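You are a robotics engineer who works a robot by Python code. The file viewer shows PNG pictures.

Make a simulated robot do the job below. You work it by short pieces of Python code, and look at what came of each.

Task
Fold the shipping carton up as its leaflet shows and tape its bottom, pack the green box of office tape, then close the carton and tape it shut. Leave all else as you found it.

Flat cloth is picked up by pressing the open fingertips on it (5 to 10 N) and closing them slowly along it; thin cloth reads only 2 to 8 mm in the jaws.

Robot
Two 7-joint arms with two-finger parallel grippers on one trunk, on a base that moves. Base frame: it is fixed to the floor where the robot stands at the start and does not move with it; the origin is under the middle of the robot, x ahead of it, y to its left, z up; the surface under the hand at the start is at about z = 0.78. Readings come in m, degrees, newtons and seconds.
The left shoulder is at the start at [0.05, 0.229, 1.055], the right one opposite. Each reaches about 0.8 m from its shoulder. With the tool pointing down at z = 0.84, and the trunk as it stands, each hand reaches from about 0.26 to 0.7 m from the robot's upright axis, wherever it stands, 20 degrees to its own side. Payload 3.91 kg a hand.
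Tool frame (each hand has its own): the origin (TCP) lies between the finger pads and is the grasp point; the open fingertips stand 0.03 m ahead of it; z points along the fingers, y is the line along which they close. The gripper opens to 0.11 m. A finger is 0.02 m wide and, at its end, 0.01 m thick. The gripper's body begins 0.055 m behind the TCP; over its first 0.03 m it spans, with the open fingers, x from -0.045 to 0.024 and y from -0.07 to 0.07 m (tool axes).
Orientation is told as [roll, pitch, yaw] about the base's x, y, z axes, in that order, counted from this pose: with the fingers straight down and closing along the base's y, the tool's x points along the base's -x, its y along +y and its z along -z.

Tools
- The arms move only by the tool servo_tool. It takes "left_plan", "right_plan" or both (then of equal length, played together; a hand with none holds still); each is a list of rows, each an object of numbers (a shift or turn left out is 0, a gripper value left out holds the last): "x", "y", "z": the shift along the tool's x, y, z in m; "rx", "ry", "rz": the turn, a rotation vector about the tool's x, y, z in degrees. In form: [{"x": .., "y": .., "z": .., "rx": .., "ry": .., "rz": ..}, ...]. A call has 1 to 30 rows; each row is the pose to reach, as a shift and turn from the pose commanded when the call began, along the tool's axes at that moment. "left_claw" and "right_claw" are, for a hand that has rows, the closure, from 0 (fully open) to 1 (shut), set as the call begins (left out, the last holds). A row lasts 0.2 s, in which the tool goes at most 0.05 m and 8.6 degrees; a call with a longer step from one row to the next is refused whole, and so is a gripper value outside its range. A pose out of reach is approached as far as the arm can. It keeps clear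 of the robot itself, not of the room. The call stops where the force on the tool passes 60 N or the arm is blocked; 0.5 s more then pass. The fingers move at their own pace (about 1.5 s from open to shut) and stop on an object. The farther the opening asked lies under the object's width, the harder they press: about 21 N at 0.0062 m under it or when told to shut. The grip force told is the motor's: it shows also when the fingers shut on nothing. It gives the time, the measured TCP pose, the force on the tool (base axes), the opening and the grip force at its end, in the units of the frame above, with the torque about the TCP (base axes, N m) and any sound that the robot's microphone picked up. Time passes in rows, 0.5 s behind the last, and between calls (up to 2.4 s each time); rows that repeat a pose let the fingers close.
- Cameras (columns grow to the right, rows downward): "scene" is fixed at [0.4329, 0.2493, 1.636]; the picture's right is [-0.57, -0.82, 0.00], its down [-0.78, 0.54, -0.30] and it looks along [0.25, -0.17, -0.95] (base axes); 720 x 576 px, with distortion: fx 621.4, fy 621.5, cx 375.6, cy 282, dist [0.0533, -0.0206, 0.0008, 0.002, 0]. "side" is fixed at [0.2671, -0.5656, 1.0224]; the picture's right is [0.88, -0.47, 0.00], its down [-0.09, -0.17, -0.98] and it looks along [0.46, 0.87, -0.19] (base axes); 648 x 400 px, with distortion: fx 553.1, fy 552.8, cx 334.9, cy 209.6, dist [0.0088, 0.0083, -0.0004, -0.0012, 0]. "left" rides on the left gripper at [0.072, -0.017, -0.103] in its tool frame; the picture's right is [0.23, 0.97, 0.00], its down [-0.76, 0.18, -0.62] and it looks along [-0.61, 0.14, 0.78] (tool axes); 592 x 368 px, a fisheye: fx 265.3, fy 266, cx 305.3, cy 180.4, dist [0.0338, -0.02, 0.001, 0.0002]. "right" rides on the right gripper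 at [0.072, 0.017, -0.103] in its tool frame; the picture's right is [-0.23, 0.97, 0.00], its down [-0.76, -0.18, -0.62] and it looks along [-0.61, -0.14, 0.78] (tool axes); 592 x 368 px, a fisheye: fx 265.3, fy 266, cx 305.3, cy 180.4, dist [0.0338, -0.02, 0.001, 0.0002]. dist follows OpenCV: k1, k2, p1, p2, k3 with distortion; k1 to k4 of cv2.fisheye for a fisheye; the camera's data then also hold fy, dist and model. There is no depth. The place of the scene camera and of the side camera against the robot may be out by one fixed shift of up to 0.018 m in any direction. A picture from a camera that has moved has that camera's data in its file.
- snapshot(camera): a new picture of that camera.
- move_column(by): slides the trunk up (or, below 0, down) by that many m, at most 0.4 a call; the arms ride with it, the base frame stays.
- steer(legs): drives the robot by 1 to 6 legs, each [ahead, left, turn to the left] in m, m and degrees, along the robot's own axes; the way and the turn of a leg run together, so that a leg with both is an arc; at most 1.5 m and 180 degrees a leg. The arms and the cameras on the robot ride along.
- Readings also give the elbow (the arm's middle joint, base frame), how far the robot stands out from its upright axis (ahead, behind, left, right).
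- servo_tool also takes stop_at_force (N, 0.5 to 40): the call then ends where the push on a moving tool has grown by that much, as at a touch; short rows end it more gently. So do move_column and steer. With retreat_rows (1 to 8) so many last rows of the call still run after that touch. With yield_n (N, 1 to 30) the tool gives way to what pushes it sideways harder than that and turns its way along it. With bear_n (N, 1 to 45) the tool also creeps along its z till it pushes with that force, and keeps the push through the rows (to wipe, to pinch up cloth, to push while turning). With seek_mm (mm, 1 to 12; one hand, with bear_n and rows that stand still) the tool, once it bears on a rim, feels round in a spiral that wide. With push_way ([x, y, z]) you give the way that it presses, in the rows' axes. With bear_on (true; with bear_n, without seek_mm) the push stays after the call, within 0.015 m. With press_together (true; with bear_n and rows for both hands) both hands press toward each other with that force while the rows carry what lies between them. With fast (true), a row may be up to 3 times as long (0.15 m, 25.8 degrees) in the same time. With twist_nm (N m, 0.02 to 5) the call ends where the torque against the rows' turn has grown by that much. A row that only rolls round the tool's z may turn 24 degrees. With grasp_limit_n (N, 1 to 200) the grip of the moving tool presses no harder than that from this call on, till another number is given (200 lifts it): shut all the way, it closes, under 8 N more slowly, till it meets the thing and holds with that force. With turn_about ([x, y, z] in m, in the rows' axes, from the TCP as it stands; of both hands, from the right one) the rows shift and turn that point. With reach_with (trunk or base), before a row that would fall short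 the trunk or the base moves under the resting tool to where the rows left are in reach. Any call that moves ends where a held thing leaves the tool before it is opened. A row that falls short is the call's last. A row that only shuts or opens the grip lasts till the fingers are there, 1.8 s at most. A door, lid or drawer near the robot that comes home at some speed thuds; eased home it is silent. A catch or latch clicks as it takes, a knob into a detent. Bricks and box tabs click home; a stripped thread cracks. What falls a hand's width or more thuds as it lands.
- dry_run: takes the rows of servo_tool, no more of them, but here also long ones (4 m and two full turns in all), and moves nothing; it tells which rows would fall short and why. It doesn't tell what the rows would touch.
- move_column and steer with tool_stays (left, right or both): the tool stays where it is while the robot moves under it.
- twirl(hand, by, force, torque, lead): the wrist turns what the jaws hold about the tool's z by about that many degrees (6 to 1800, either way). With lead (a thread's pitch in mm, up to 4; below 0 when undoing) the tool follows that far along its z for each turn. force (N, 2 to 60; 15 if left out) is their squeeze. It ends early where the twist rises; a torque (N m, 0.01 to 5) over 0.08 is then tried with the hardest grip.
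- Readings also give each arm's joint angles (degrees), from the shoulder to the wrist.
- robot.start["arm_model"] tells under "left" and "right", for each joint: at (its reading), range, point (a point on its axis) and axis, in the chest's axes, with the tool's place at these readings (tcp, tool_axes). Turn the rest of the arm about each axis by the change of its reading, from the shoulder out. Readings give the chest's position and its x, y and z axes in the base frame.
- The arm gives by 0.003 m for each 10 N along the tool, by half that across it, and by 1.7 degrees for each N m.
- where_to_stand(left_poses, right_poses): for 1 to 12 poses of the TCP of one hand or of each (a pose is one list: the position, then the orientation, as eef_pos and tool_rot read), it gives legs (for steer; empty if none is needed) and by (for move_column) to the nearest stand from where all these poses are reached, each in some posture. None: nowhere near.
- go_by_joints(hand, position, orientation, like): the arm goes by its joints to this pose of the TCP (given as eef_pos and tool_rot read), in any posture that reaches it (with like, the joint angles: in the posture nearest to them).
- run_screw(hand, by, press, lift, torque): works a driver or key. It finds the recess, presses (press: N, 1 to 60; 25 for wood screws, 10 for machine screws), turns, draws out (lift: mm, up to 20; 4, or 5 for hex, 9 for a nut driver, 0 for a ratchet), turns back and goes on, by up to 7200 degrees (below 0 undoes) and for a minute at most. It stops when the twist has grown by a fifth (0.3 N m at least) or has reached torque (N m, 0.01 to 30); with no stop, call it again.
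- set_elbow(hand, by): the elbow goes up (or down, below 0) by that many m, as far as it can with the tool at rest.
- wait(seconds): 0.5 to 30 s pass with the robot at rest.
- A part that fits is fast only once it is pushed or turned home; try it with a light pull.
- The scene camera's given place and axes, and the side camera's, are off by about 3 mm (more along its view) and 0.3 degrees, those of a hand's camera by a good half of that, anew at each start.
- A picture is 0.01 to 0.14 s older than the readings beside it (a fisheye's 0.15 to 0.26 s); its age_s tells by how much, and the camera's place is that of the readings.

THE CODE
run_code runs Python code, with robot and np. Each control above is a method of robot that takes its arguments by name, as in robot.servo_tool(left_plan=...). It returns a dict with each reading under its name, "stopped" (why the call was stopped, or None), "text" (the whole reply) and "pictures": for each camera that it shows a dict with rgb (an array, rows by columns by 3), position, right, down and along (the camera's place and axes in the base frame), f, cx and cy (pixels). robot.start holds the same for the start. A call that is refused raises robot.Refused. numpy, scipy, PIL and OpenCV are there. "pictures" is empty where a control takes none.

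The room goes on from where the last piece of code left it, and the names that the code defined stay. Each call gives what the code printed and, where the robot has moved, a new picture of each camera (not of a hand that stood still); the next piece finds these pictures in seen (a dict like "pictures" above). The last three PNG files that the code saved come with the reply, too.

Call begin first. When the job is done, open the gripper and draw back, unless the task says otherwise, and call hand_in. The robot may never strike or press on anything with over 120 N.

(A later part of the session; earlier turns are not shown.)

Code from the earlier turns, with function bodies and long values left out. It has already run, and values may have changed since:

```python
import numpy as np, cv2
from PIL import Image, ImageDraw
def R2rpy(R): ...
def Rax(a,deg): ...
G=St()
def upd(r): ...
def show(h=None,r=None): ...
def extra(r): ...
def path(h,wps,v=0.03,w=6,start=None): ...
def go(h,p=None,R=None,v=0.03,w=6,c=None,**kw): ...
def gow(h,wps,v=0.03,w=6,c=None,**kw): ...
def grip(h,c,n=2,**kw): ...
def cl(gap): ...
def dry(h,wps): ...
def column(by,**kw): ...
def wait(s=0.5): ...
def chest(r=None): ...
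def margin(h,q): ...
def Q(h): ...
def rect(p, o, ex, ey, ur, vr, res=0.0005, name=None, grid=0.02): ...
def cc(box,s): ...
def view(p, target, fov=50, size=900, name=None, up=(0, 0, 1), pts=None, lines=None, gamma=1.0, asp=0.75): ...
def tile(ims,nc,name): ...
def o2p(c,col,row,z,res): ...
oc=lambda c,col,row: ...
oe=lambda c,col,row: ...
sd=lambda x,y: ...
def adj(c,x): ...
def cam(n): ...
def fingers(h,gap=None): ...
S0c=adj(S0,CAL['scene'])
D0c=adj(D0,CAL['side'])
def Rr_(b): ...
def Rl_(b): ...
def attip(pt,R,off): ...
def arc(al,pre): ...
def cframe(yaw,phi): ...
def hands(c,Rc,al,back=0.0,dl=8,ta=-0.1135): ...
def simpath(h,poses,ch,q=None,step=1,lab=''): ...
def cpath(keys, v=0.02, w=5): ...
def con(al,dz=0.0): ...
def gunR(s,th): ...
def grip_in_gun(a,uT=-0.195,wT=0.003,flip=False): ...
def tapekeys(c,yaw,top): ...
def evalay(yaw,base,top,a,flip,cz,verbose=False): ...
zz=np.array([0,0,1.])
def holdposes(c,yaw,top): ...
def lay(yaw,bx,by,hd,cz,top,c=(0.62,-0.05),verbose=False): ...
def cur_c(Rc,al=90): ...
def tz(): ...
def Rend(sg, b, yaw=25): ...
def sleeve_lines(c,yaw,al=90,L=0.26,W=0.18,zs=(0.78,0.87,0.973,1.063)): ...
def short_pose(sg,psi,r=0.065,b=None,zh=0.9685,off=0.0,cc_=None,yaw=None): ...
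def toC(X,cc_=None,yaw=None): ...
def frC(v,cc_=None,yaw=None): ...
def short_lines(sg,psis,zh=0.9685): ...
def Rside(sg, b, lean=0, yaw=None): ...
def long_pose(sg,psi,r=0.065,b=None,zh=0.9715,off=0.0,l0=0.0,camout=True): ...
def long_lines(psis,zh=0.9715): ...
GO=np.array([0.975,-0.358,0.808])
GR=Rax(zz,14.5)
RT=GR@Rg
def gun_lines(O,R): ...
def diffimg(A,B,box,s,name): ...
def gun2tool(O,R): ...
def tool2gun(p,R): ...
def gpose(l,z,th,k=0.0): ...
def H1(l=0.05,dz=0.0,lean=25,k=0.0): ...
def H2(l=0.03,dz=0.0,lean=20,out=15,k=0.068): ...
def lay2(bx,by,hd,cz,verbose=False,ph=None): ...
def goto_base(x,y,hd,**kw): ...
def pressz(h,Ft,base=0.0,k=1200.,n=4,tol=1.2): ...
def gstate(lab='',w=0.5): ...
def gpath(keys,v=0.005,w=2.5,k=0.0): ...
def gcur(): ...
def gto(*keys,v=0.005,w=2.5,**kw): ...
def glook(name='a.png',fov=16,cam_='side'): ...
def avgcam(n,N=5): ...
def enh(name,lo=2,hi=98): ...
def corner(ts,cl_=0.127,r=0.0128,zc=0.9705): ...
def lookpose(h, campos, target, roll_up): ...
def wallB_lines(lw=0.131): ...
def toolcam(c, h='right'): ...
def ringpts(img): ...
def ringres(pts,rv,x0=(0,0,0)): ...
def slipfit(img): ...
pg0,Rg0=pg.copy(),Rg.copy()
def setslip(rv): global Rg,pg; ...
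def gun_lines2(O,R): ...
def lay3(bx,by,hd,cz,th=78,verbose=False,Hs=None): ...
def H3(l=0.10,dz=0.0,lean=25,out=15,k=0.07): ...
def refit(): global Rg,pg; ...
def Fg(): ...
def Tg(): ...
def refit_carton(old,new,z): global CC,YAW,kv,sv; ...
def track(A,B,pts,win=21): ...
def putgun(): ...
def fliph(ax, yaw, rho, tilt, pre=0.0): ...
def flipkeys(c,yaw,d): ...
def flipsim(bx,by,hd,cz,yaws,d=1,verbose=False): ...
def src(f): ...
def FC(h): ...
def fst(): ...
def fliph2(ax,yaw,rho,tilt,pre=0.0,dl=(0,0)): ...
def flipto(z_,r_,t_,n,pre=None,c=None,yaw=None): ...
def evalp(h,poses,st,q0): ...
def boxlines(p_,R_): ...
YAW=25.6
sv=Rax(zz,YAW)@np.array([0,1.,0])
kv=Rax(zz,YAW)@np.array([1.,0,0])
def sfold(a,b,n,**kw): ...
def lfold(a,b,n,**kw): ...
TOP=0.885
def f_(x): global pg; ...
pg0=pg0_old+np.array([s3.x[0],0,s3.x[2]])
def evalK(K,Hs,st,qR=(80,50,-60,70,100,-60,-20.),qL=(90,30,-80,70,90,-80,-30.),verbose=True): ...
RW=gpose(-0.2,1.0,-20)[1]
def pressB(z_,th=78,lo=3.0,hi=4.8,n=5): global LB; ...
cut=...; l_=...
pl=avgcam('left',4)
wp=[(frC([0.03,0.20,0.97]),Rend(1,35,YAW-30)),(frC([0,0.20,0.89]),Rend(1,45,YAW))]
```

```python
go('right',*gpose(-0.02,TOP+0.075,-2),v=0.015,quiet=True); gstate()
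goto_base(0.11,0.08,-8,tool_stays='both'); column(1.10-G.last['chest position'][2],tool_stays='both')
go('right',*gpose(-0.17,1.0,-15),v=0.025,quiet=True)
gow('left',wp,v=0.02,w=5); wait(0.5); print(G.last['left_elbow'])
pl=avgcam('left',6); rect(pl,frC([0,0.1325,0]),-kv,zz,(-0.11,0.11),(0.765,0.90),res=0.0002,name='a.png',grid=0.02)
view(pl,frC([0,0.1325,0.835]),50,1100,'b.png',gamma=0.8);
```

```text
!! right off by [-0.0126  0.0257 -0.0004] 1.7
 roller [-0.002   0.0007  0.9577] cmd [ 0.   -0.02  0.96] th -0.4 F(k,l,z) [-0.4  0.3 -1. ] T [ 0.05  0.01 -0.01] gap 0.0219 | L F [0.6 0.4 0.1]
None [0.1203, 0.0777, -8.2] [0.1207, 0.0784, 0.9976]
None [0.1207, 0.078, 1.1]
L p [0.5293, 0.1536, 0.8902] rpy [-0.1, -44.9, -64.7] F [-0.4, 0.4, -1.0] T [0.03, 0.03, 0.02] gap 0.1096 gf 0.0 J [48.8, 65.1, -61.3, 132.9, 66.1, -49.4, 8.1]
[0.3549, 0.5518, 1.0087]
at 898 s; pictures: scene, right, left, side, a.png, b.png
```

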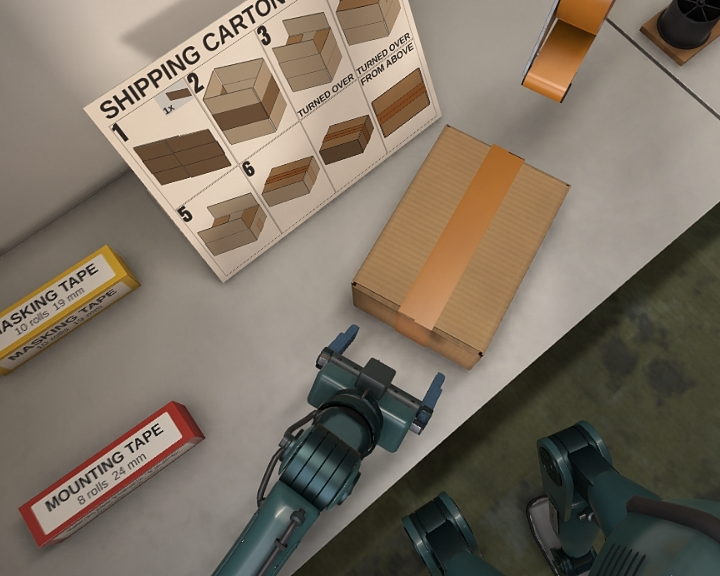

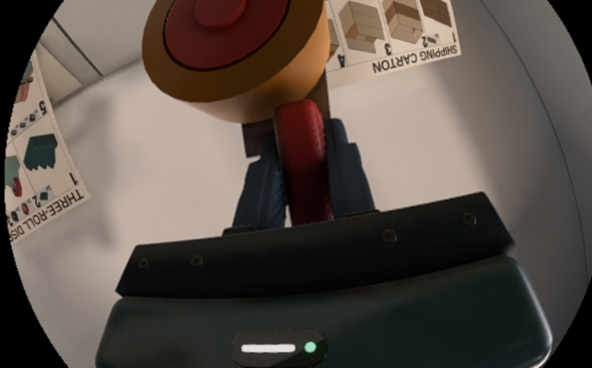

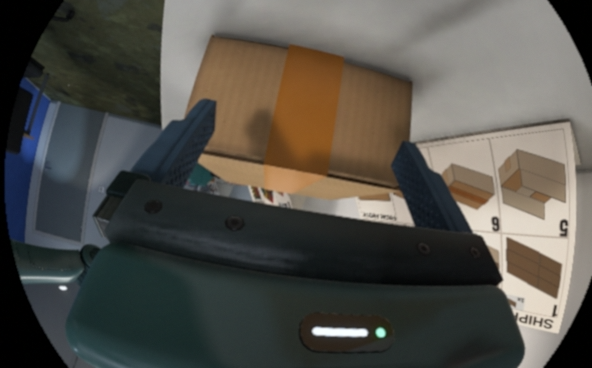

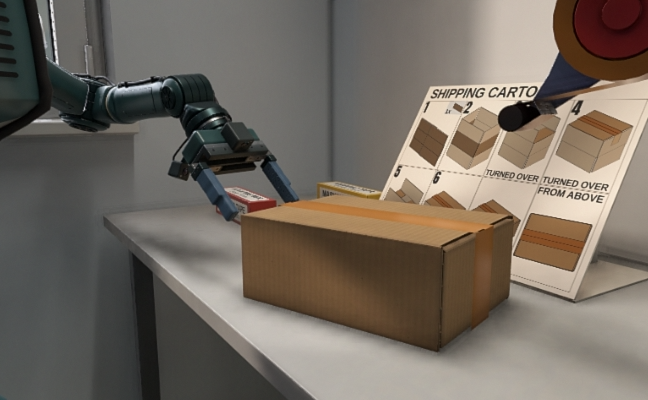

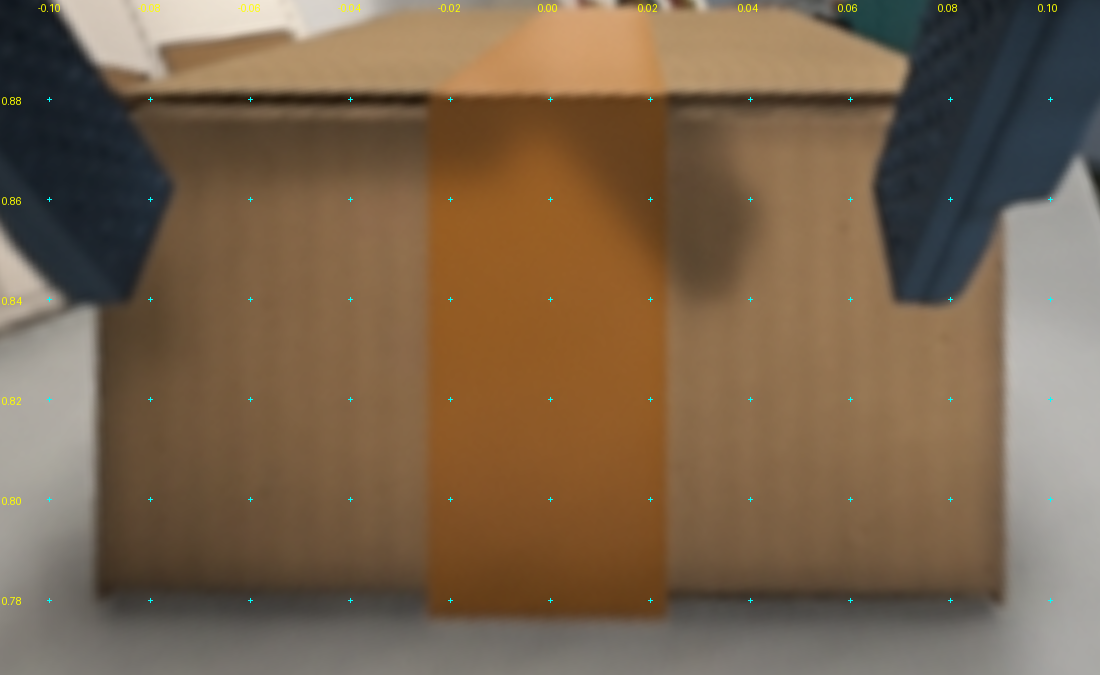

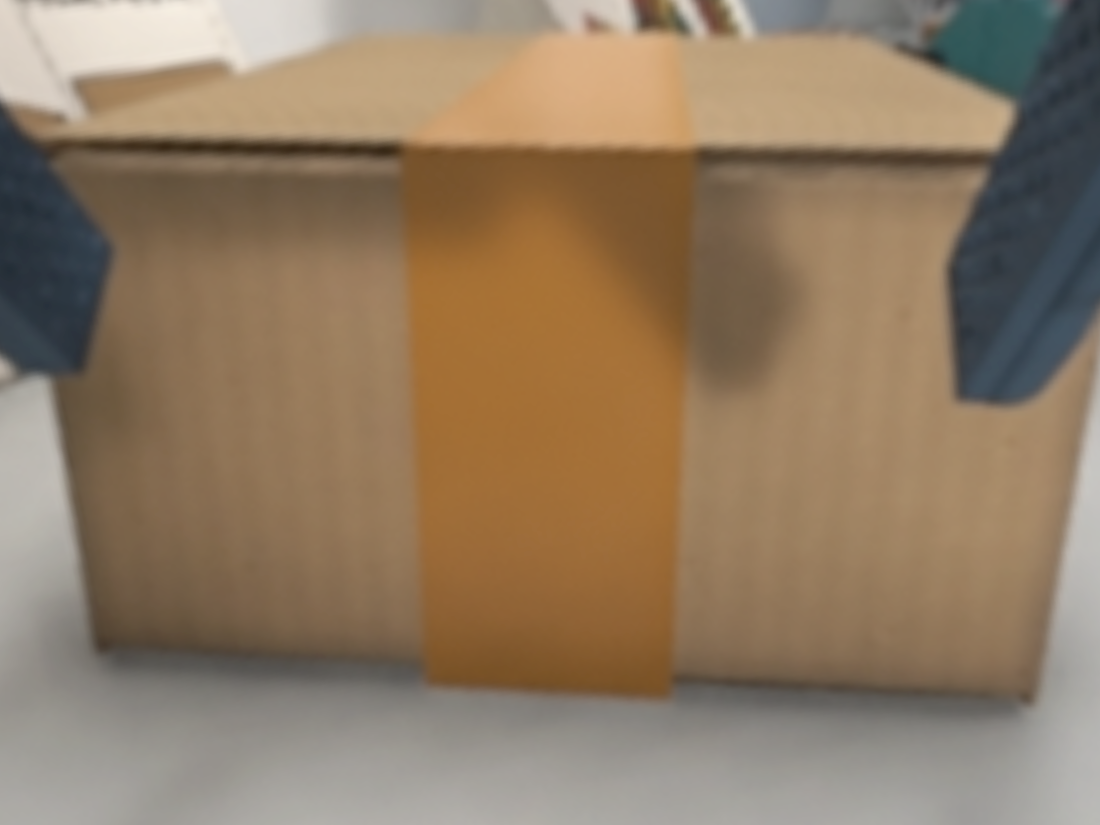

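```python
gow('left',[(frC([0.0,0.22,0.96]),Rend(1,35,YAW)),([0.56,0.24,1.08],Rend(1,25,YAW))],v=0.025,quiet=True)
column(1.174-G.last['chest position'][2],tool_stays='both')
go('right',[0.68,-0.32,1.19],RW,v=0.02,quiet=True)
goto_base(0.185,-0.034,-5,tool_stays='both'); show()
pD,RD=gun2tool(GO,GR); print(pD,R2rpy(RD))
w1=[([0.68,-0.32,1.19],RW),([0.66,-0.36,1.16],RT@Rax(zz,90))]
r=dry('right',w1)
if 'every row' in r['text']:
    gow('right',w1,v=0.025,w=6,quiet=True)
    w2=[([0.66,-0.37,1.13],RT),([0.74,-0.38,0.93],RT),(pD+[0,0,0.025],RT)]
    r=dry('right',w2)
    if 'every row' in r['text']: gow('right',w2,v=0.025,w=6); wait(0.5); refit(); pg,Rg=pg0.copy(),Rg0.copy()
```

```text
None [0.1209, 0.0782, 1.1697]
None [0.1874, -0.0327, -4.6] [0.1907, -0.0324, 1.1733]
L p [0.5625, 0.2379, 1.0819] rpy [0.0, -25.4, -64.3] F [0.8, -0.7, 0.9] T [0.02, 0.03, -0.02] gap 0.1096 gf 0.0 J [68.0, 90.4, -50.5, 127.8, 109.8, -79.9, -20.4]
R p [0.6852, -0.3222, 1.1897] rpy [29.7, -46.3, 3.5] F [0.5, -0.7, -4.8] T [-0.04, -0.01, 0.02] gap 0.0219 gf 21.1 J [77.7, 64.2, -49.3, 104.2, 99.1, -67.2, 17.5]
[ 0.7779 -0.377   0.8165] [   0.    40.  -165.5]
every row is in reach
every row is in reach
R p [0.7767, -0.377, 0.842] rpy [0.1, 39.9, -165.4] F [-0.2, 0.7, -4.8] T [-0.18, 0.31, -0.02] gap 0.0219 gf 21.1 J [56.2, 49.8, -72.7, 78.7, 62.0, -37.6, -166.6]
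slip about u,n,w [-0.55 -0.93 -0.14] rms 0.11
at 917 s; pictures: scene, right, left, side
```

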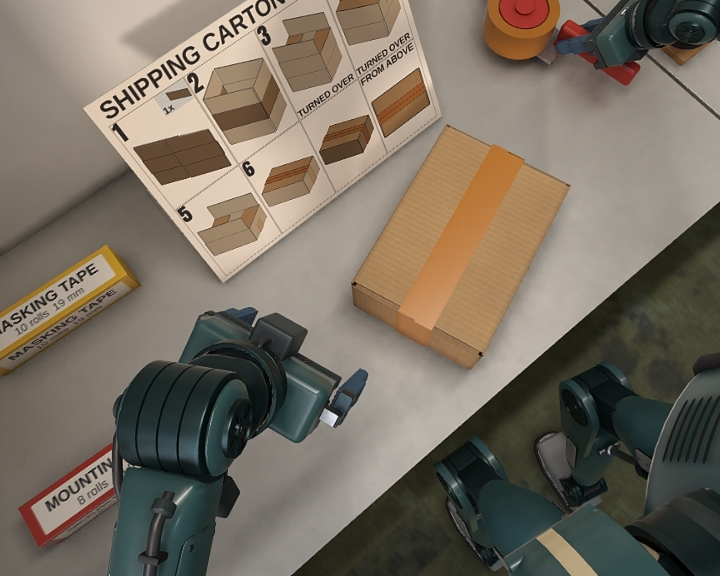

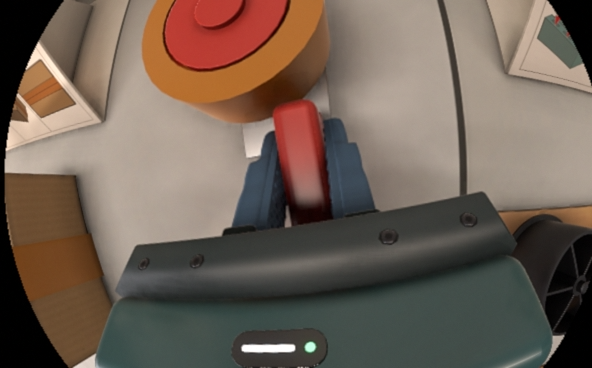

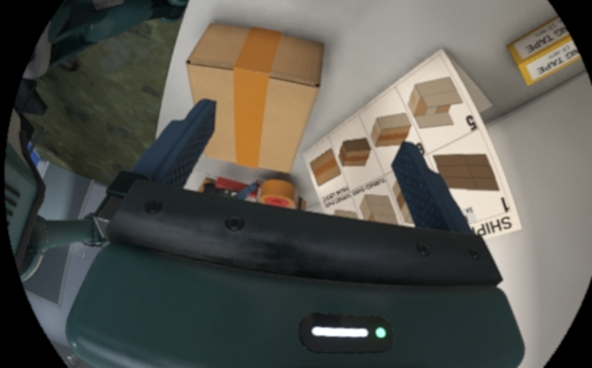

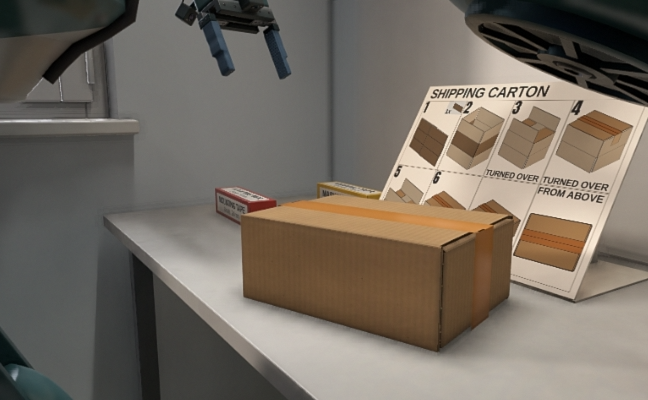

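```python
r=upd(robot.set_elbow(hand='right',by=0.03)); extra(r); print(Q('right'),G.last['right_elbow'])
pE=pD+GR@np.array([0.0,0.001,0])
go('right',pE+[0,0,0.008],RT,v=0.005,quiet=True); wait(0.5); show('right')
for dz in (0.005,0.003,0.0015,0,-0.001,-0.002,-0.003,-0.004):
    go('right',pE+[0,0,dz],RT,v=0.002,quiet=True); wait(0.5); print(dz,G.last['right_eef_pos'],G.last['right_contact_force'],G.last['right_torque'])
    if G.last['right_contact_force'][2]>-0.8: break
```

```text
[  66.2   50.9  -88.2   78.9   65.6  -31.9 -161.4] [0.3953, -0.5075, 1.0876]
R p [0.7789, -0.3757, 0.8252] rpy [0.1, 39.9, -165.4] F [0.6, 0.2, -4.1] T [-0.15, 0.31, 0.02] gap 0.0219 gf 21.4 J [64.6, 49.2, -88.4, 76.2, 65.3, -30.1, -161.9]
0.005 [0.7795, -0.3749, 0.8214] [0.3, -0.5, -4.2] [-0.16, 0.27, 0.04]
0.003 [0.7784, -0.3744, 0.8201] [-0.2, -0.9, -3.7] [-0.2, 0.31, 0.03]
0.0015 [0.7777, -0.3735, 0.8185] [1.0, 0.3, -5.0] [-0.18, 0.28, 0.0]
0 [0.7773, -0.3739, 0.8168] [-0.1, -0.3, -3.8] [-0.13, 0.32, -0.02]
-0.001 [0.7778, -0.3756, 0.8158] [0.1, -0.5, -2.6] [-0.15, 0.31, 0.0]
-0.002 [0.7777, -0.375, 0.815] [0.9, 0.0, -2.0] [-0.13, 0.26, -0.02]
-0.003 [0.7777, -0.375, 0.815] [0.2, -1.3, -0.5] [-0.13, 0.25, 0.0]
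at 927 s; pictures: scene, right, side
```

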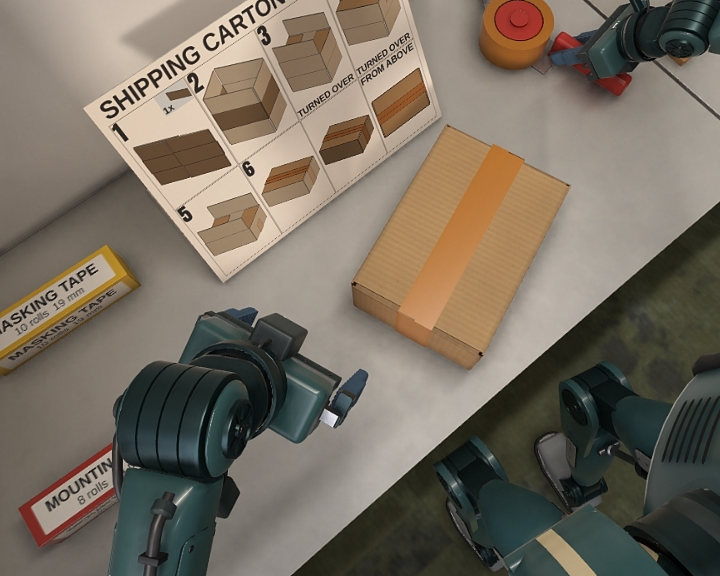

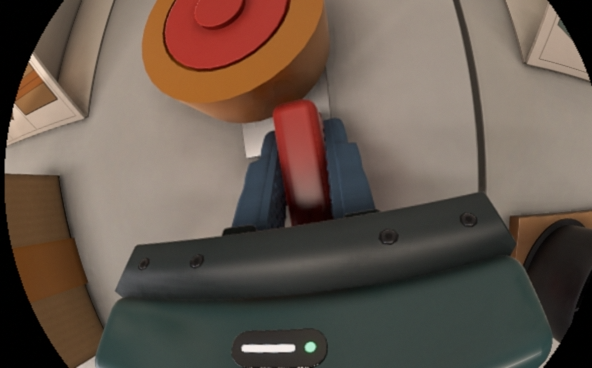

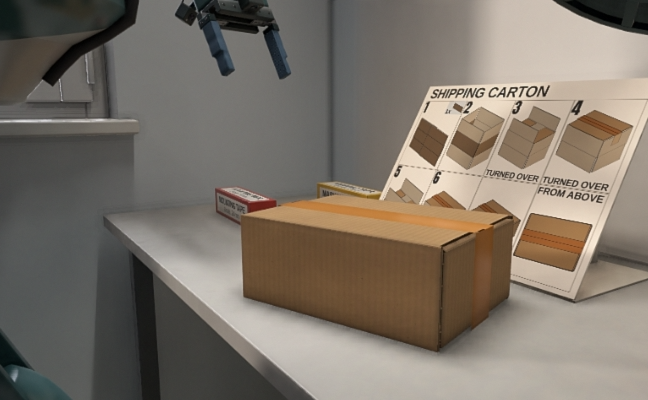

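```python
grip('right',cl(0.045),n=5); wait(0.5)
go('right',G.cmd['right'][0]-0.09*RT[:,2],RT,v=0.012)
go('right',[0.69,-0.37,1.0],RT,quiet=True,c=0.0)
gow('right',[(frC([-0.01,-0.24,1.0]),Rend(-1,35,YAW)),(frC([-0.01,-0.20,0.92]),Rend(-1,38,YAW))],v=0.02,w=5); wait(0.5)
pr=avgcam('right',5); rect(pr,frC([0,-0.1325,0]),kv,zz,(-0.11,0.11),(0.765,0.90),res=0.0002,name='a.png',grid=0.02);
```

```text
R p [0.7772, -0.3762, 0.8141] rpy [0.0, 40.0, -165.4] F [0.2, 0.0, 0.0] T [0.01, 0.01, 0.03] gap 0.0449 gf 0.1 J [63.5, 48.7, -88.5, 75.2, 64.6, -28.7, -161.7]
R p [0.7221, -0.391, 0.8833] rpy [-0.1, 40.0, -165.5] F [0.4, 0.9, 0.0] T [0.0, -0.01, 0.0] gap 0.0449 gf 0.0 J [66.8, 63.2, -86.2, 95.7, 61.9, -36.1, -156.0]
R p [0.692, -0.2112, 0.9191] rpy [-0.3, -37.9, 115.8] F [0.5, 0.1, -0.5] T [-0.01, -0.03, 0.03] gap 0.1103 gf 0.2 J [72.5, 32.5, -78.1, 65.8, 113.7, -85.8, -91.3]
at 939 s; pictures: scene, right, side, a.png
```

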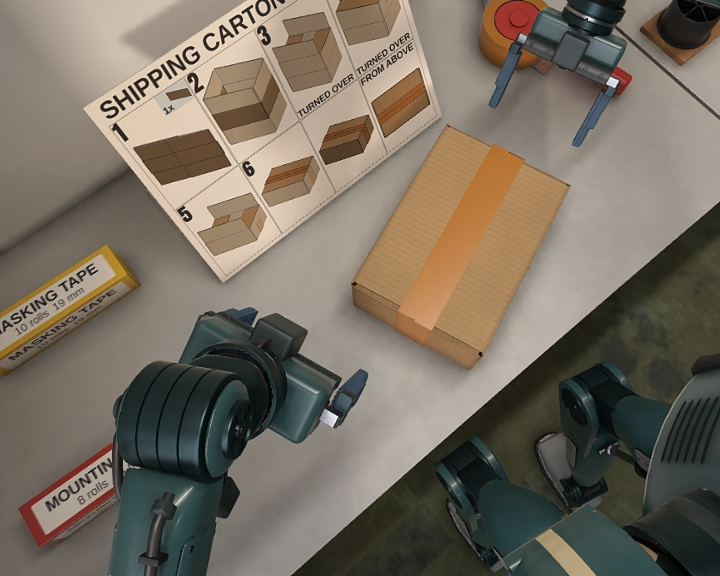

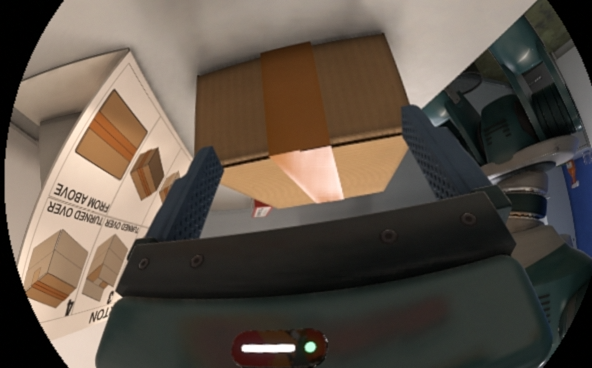

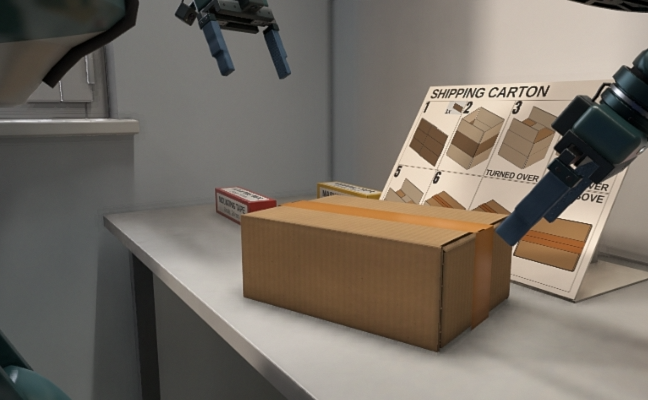

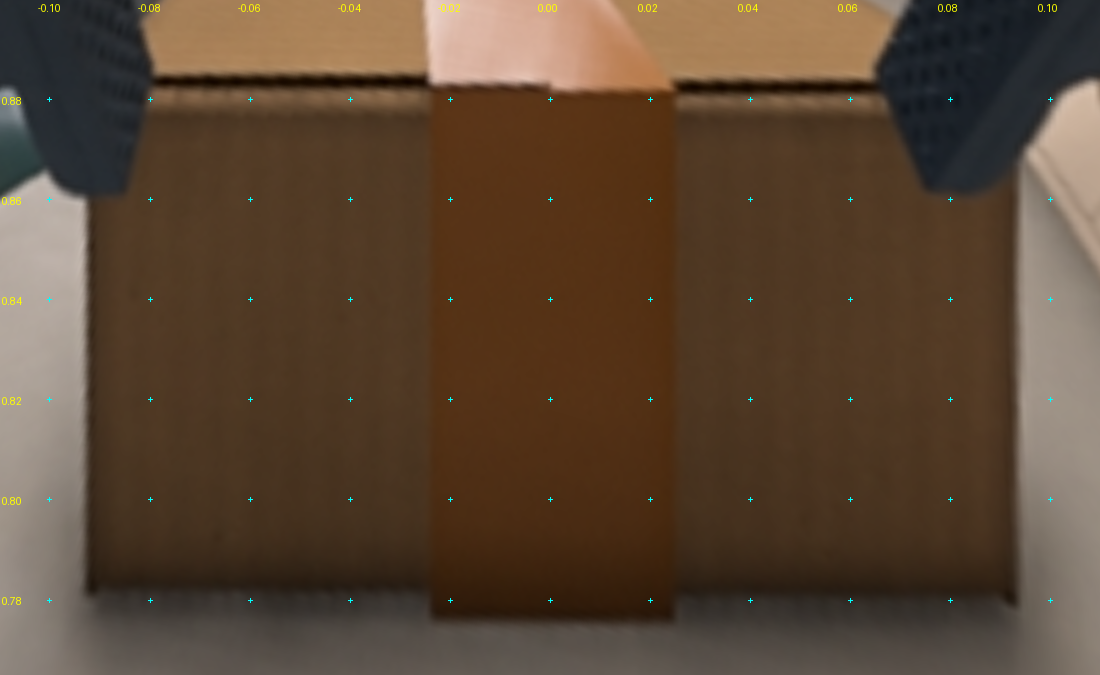

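```python
gow('right',[(frC([-0.02,-0.23,1.0]),Rend(-1,35,YAW)),([0.62,-0.27,1.08],Rend(-1,25,YAW-15))],v=0.025,quiet=True)
goto_base(-0.10,-0.03,0); wait(10); show()
ps=avgcam('scene',5); pd=avgcam('side',5)
tile([Image.fromarray(S0c['rgb']),Image.fromarray(ps['rgb'])],2,'a.png')
tile([Image.fromarray(D0c['rgb']),Image.fromarray(pd['rgb'])],2,'b.png')
rect(ps,frC([0,0,TOP]),-sv,kv,(-0.17,0.17),(-0.12,0.12),res=0.0003,name='c.png',grid=0.02)
pts=np.array([[519,17],[558,34],[622,88],[224,280],[85,108],[440,116],[175,403],[40,543],[106,246],[139,285],[683,62],[641,30]],float)
names=['gun hub','gun handle','gun butt','leaflet BL','leaflet TL','leaflet BR','red','red2','yellow','yellow2','spool board','spool board2']
for n_,a_,b_ in zip(names,pts,track(S0c,ps,pts,win=15)): print(n_,(b_-a_).round(1))
```

```text
None [-0.0949, -0.0416, -0.1] [-0.0984, -0.042, 1.1743]
L p [0.2506, 0.2597, 1.0828] rpy [0.0, -25.3, -59.6] F [-0.5, -0.6, -0.5] T [0.01, -0.03, -0.03] gap 0.1096 gf 0.0 J [67.8, 90.5, -50.7, 127.9, 109.6, -79.6, -20.4]
R p [0.3498, -0.2406, 1.0798] rpy [0.2, -24.9, 105.3] F [0.0, 0.0, -0.2] T [-0.01, 0.03, -0.02] gap 0.1103 gf 0.0 J [89.0, 53.5, -74.8, 98.5, 113.1, -91.3, -57.5]
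gun hub [ 0.1 -0.5]
gun handle [-0.1 -0.4]
gun butt [-0.4 -0.1]
leaflet BL [0.  0.1]
leaflet TL [ 0. -0.]
leaflet BR [-0.2 -0.2]
red [0. 0.]
red2 [0.1 0. ]
yellow [0.1 0. ]
yellow2 [-0. -0.]
spool board [-0.1  0. ]
spool board2 [0. 0.]
at 954 s; pictures: scene, right, left, side, a.png, b.png, c.png
```

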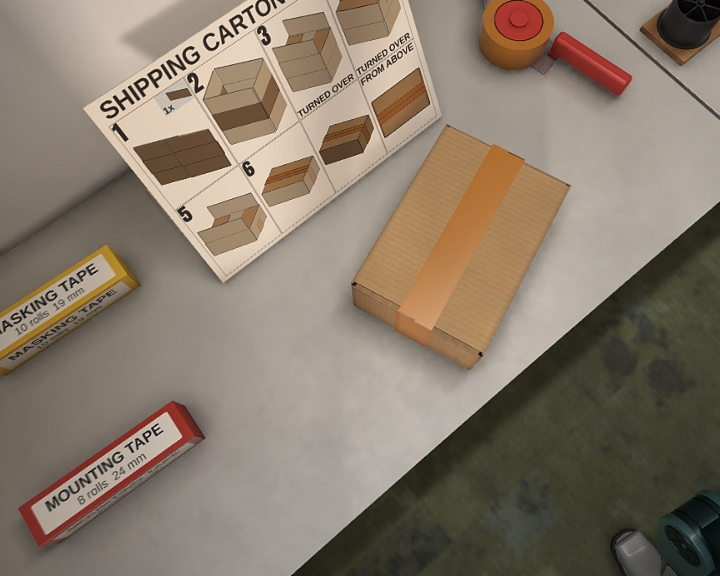

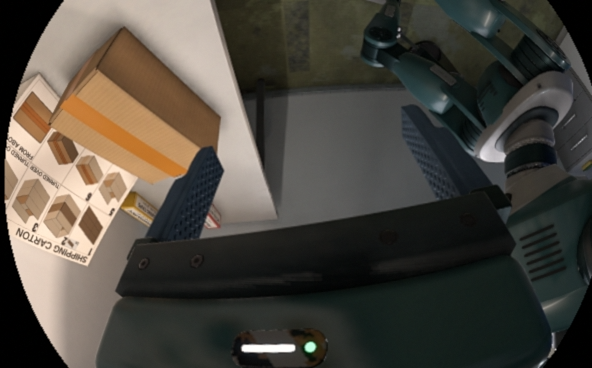

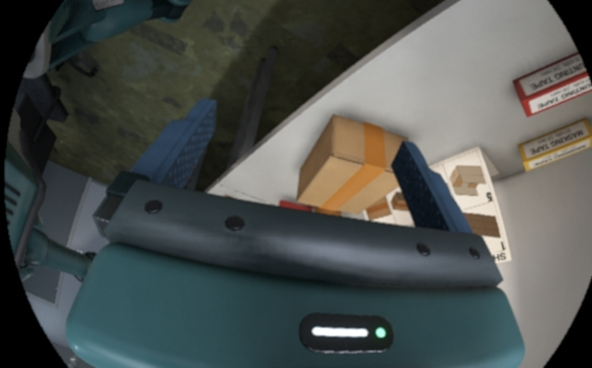

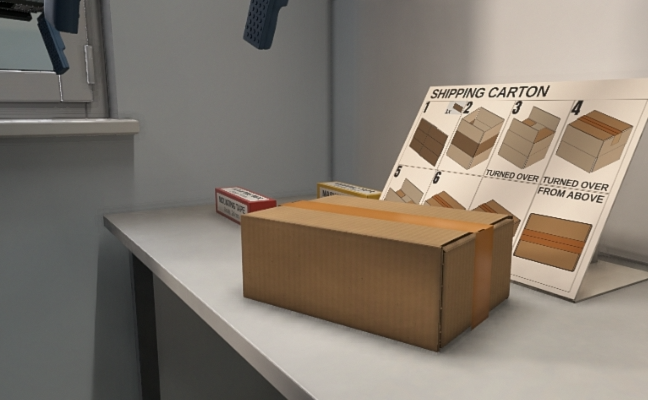

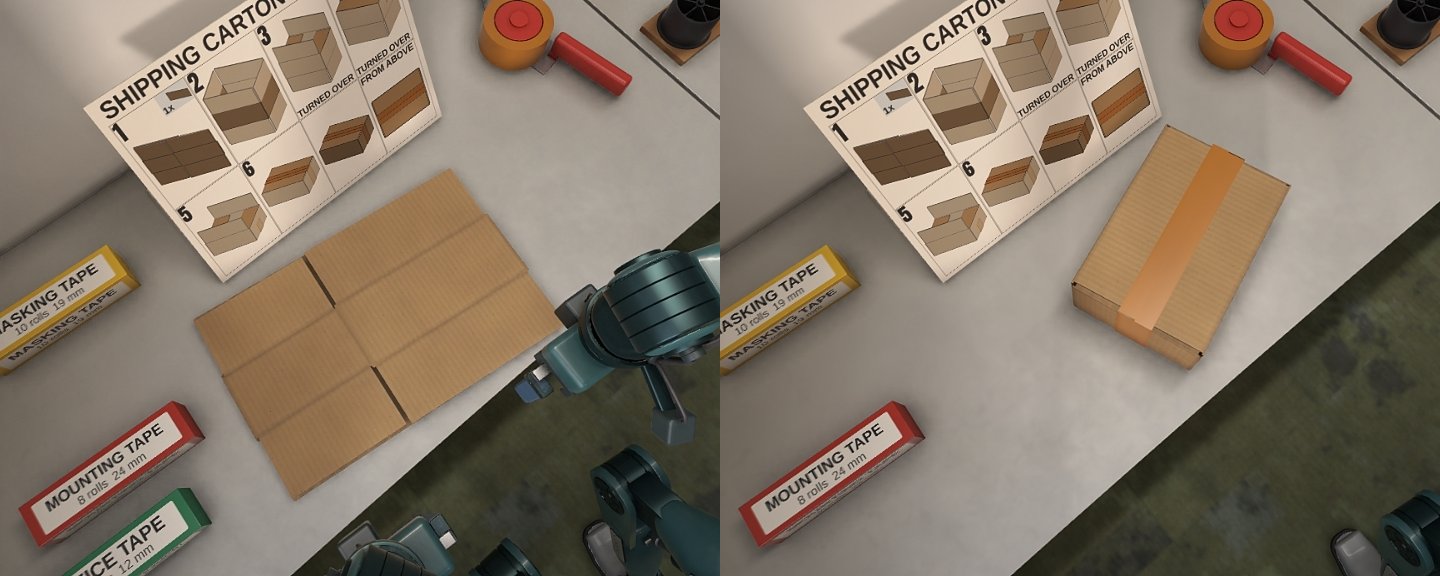

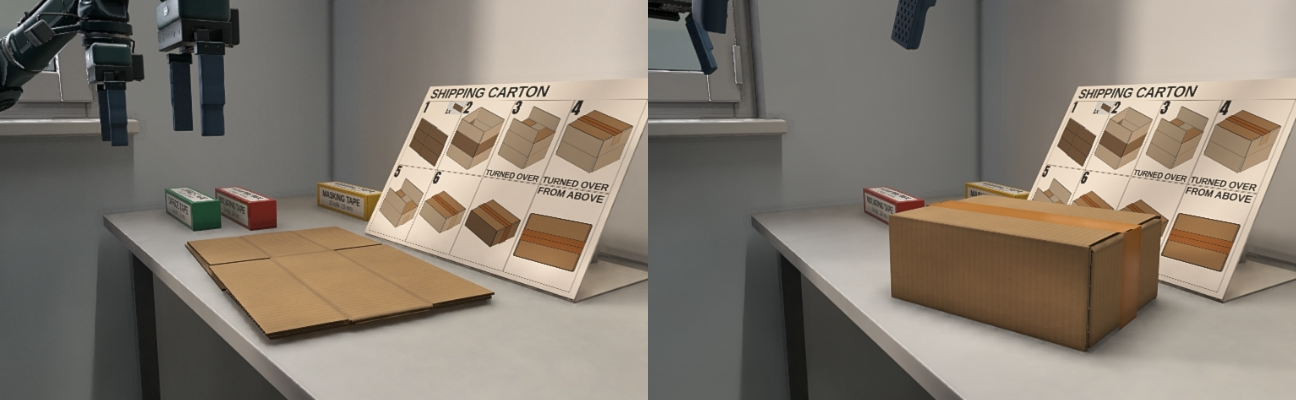

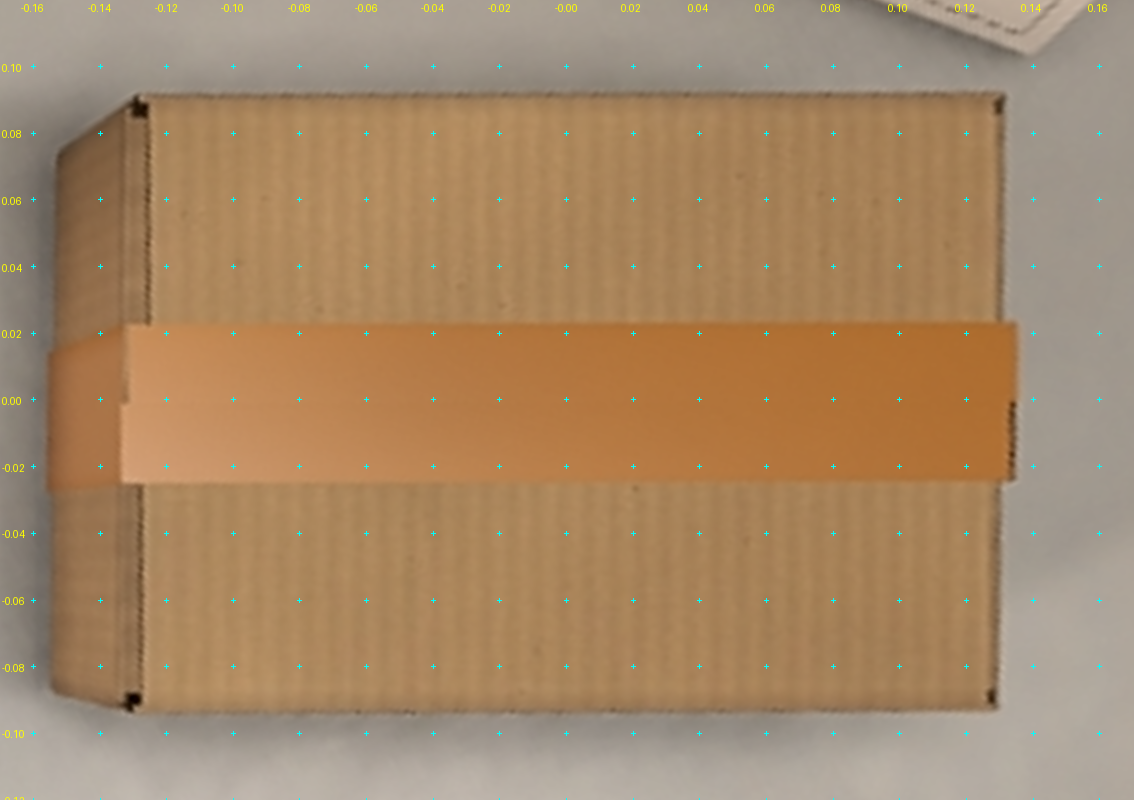

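Request:
hand_in()

```text
Handed in.
```

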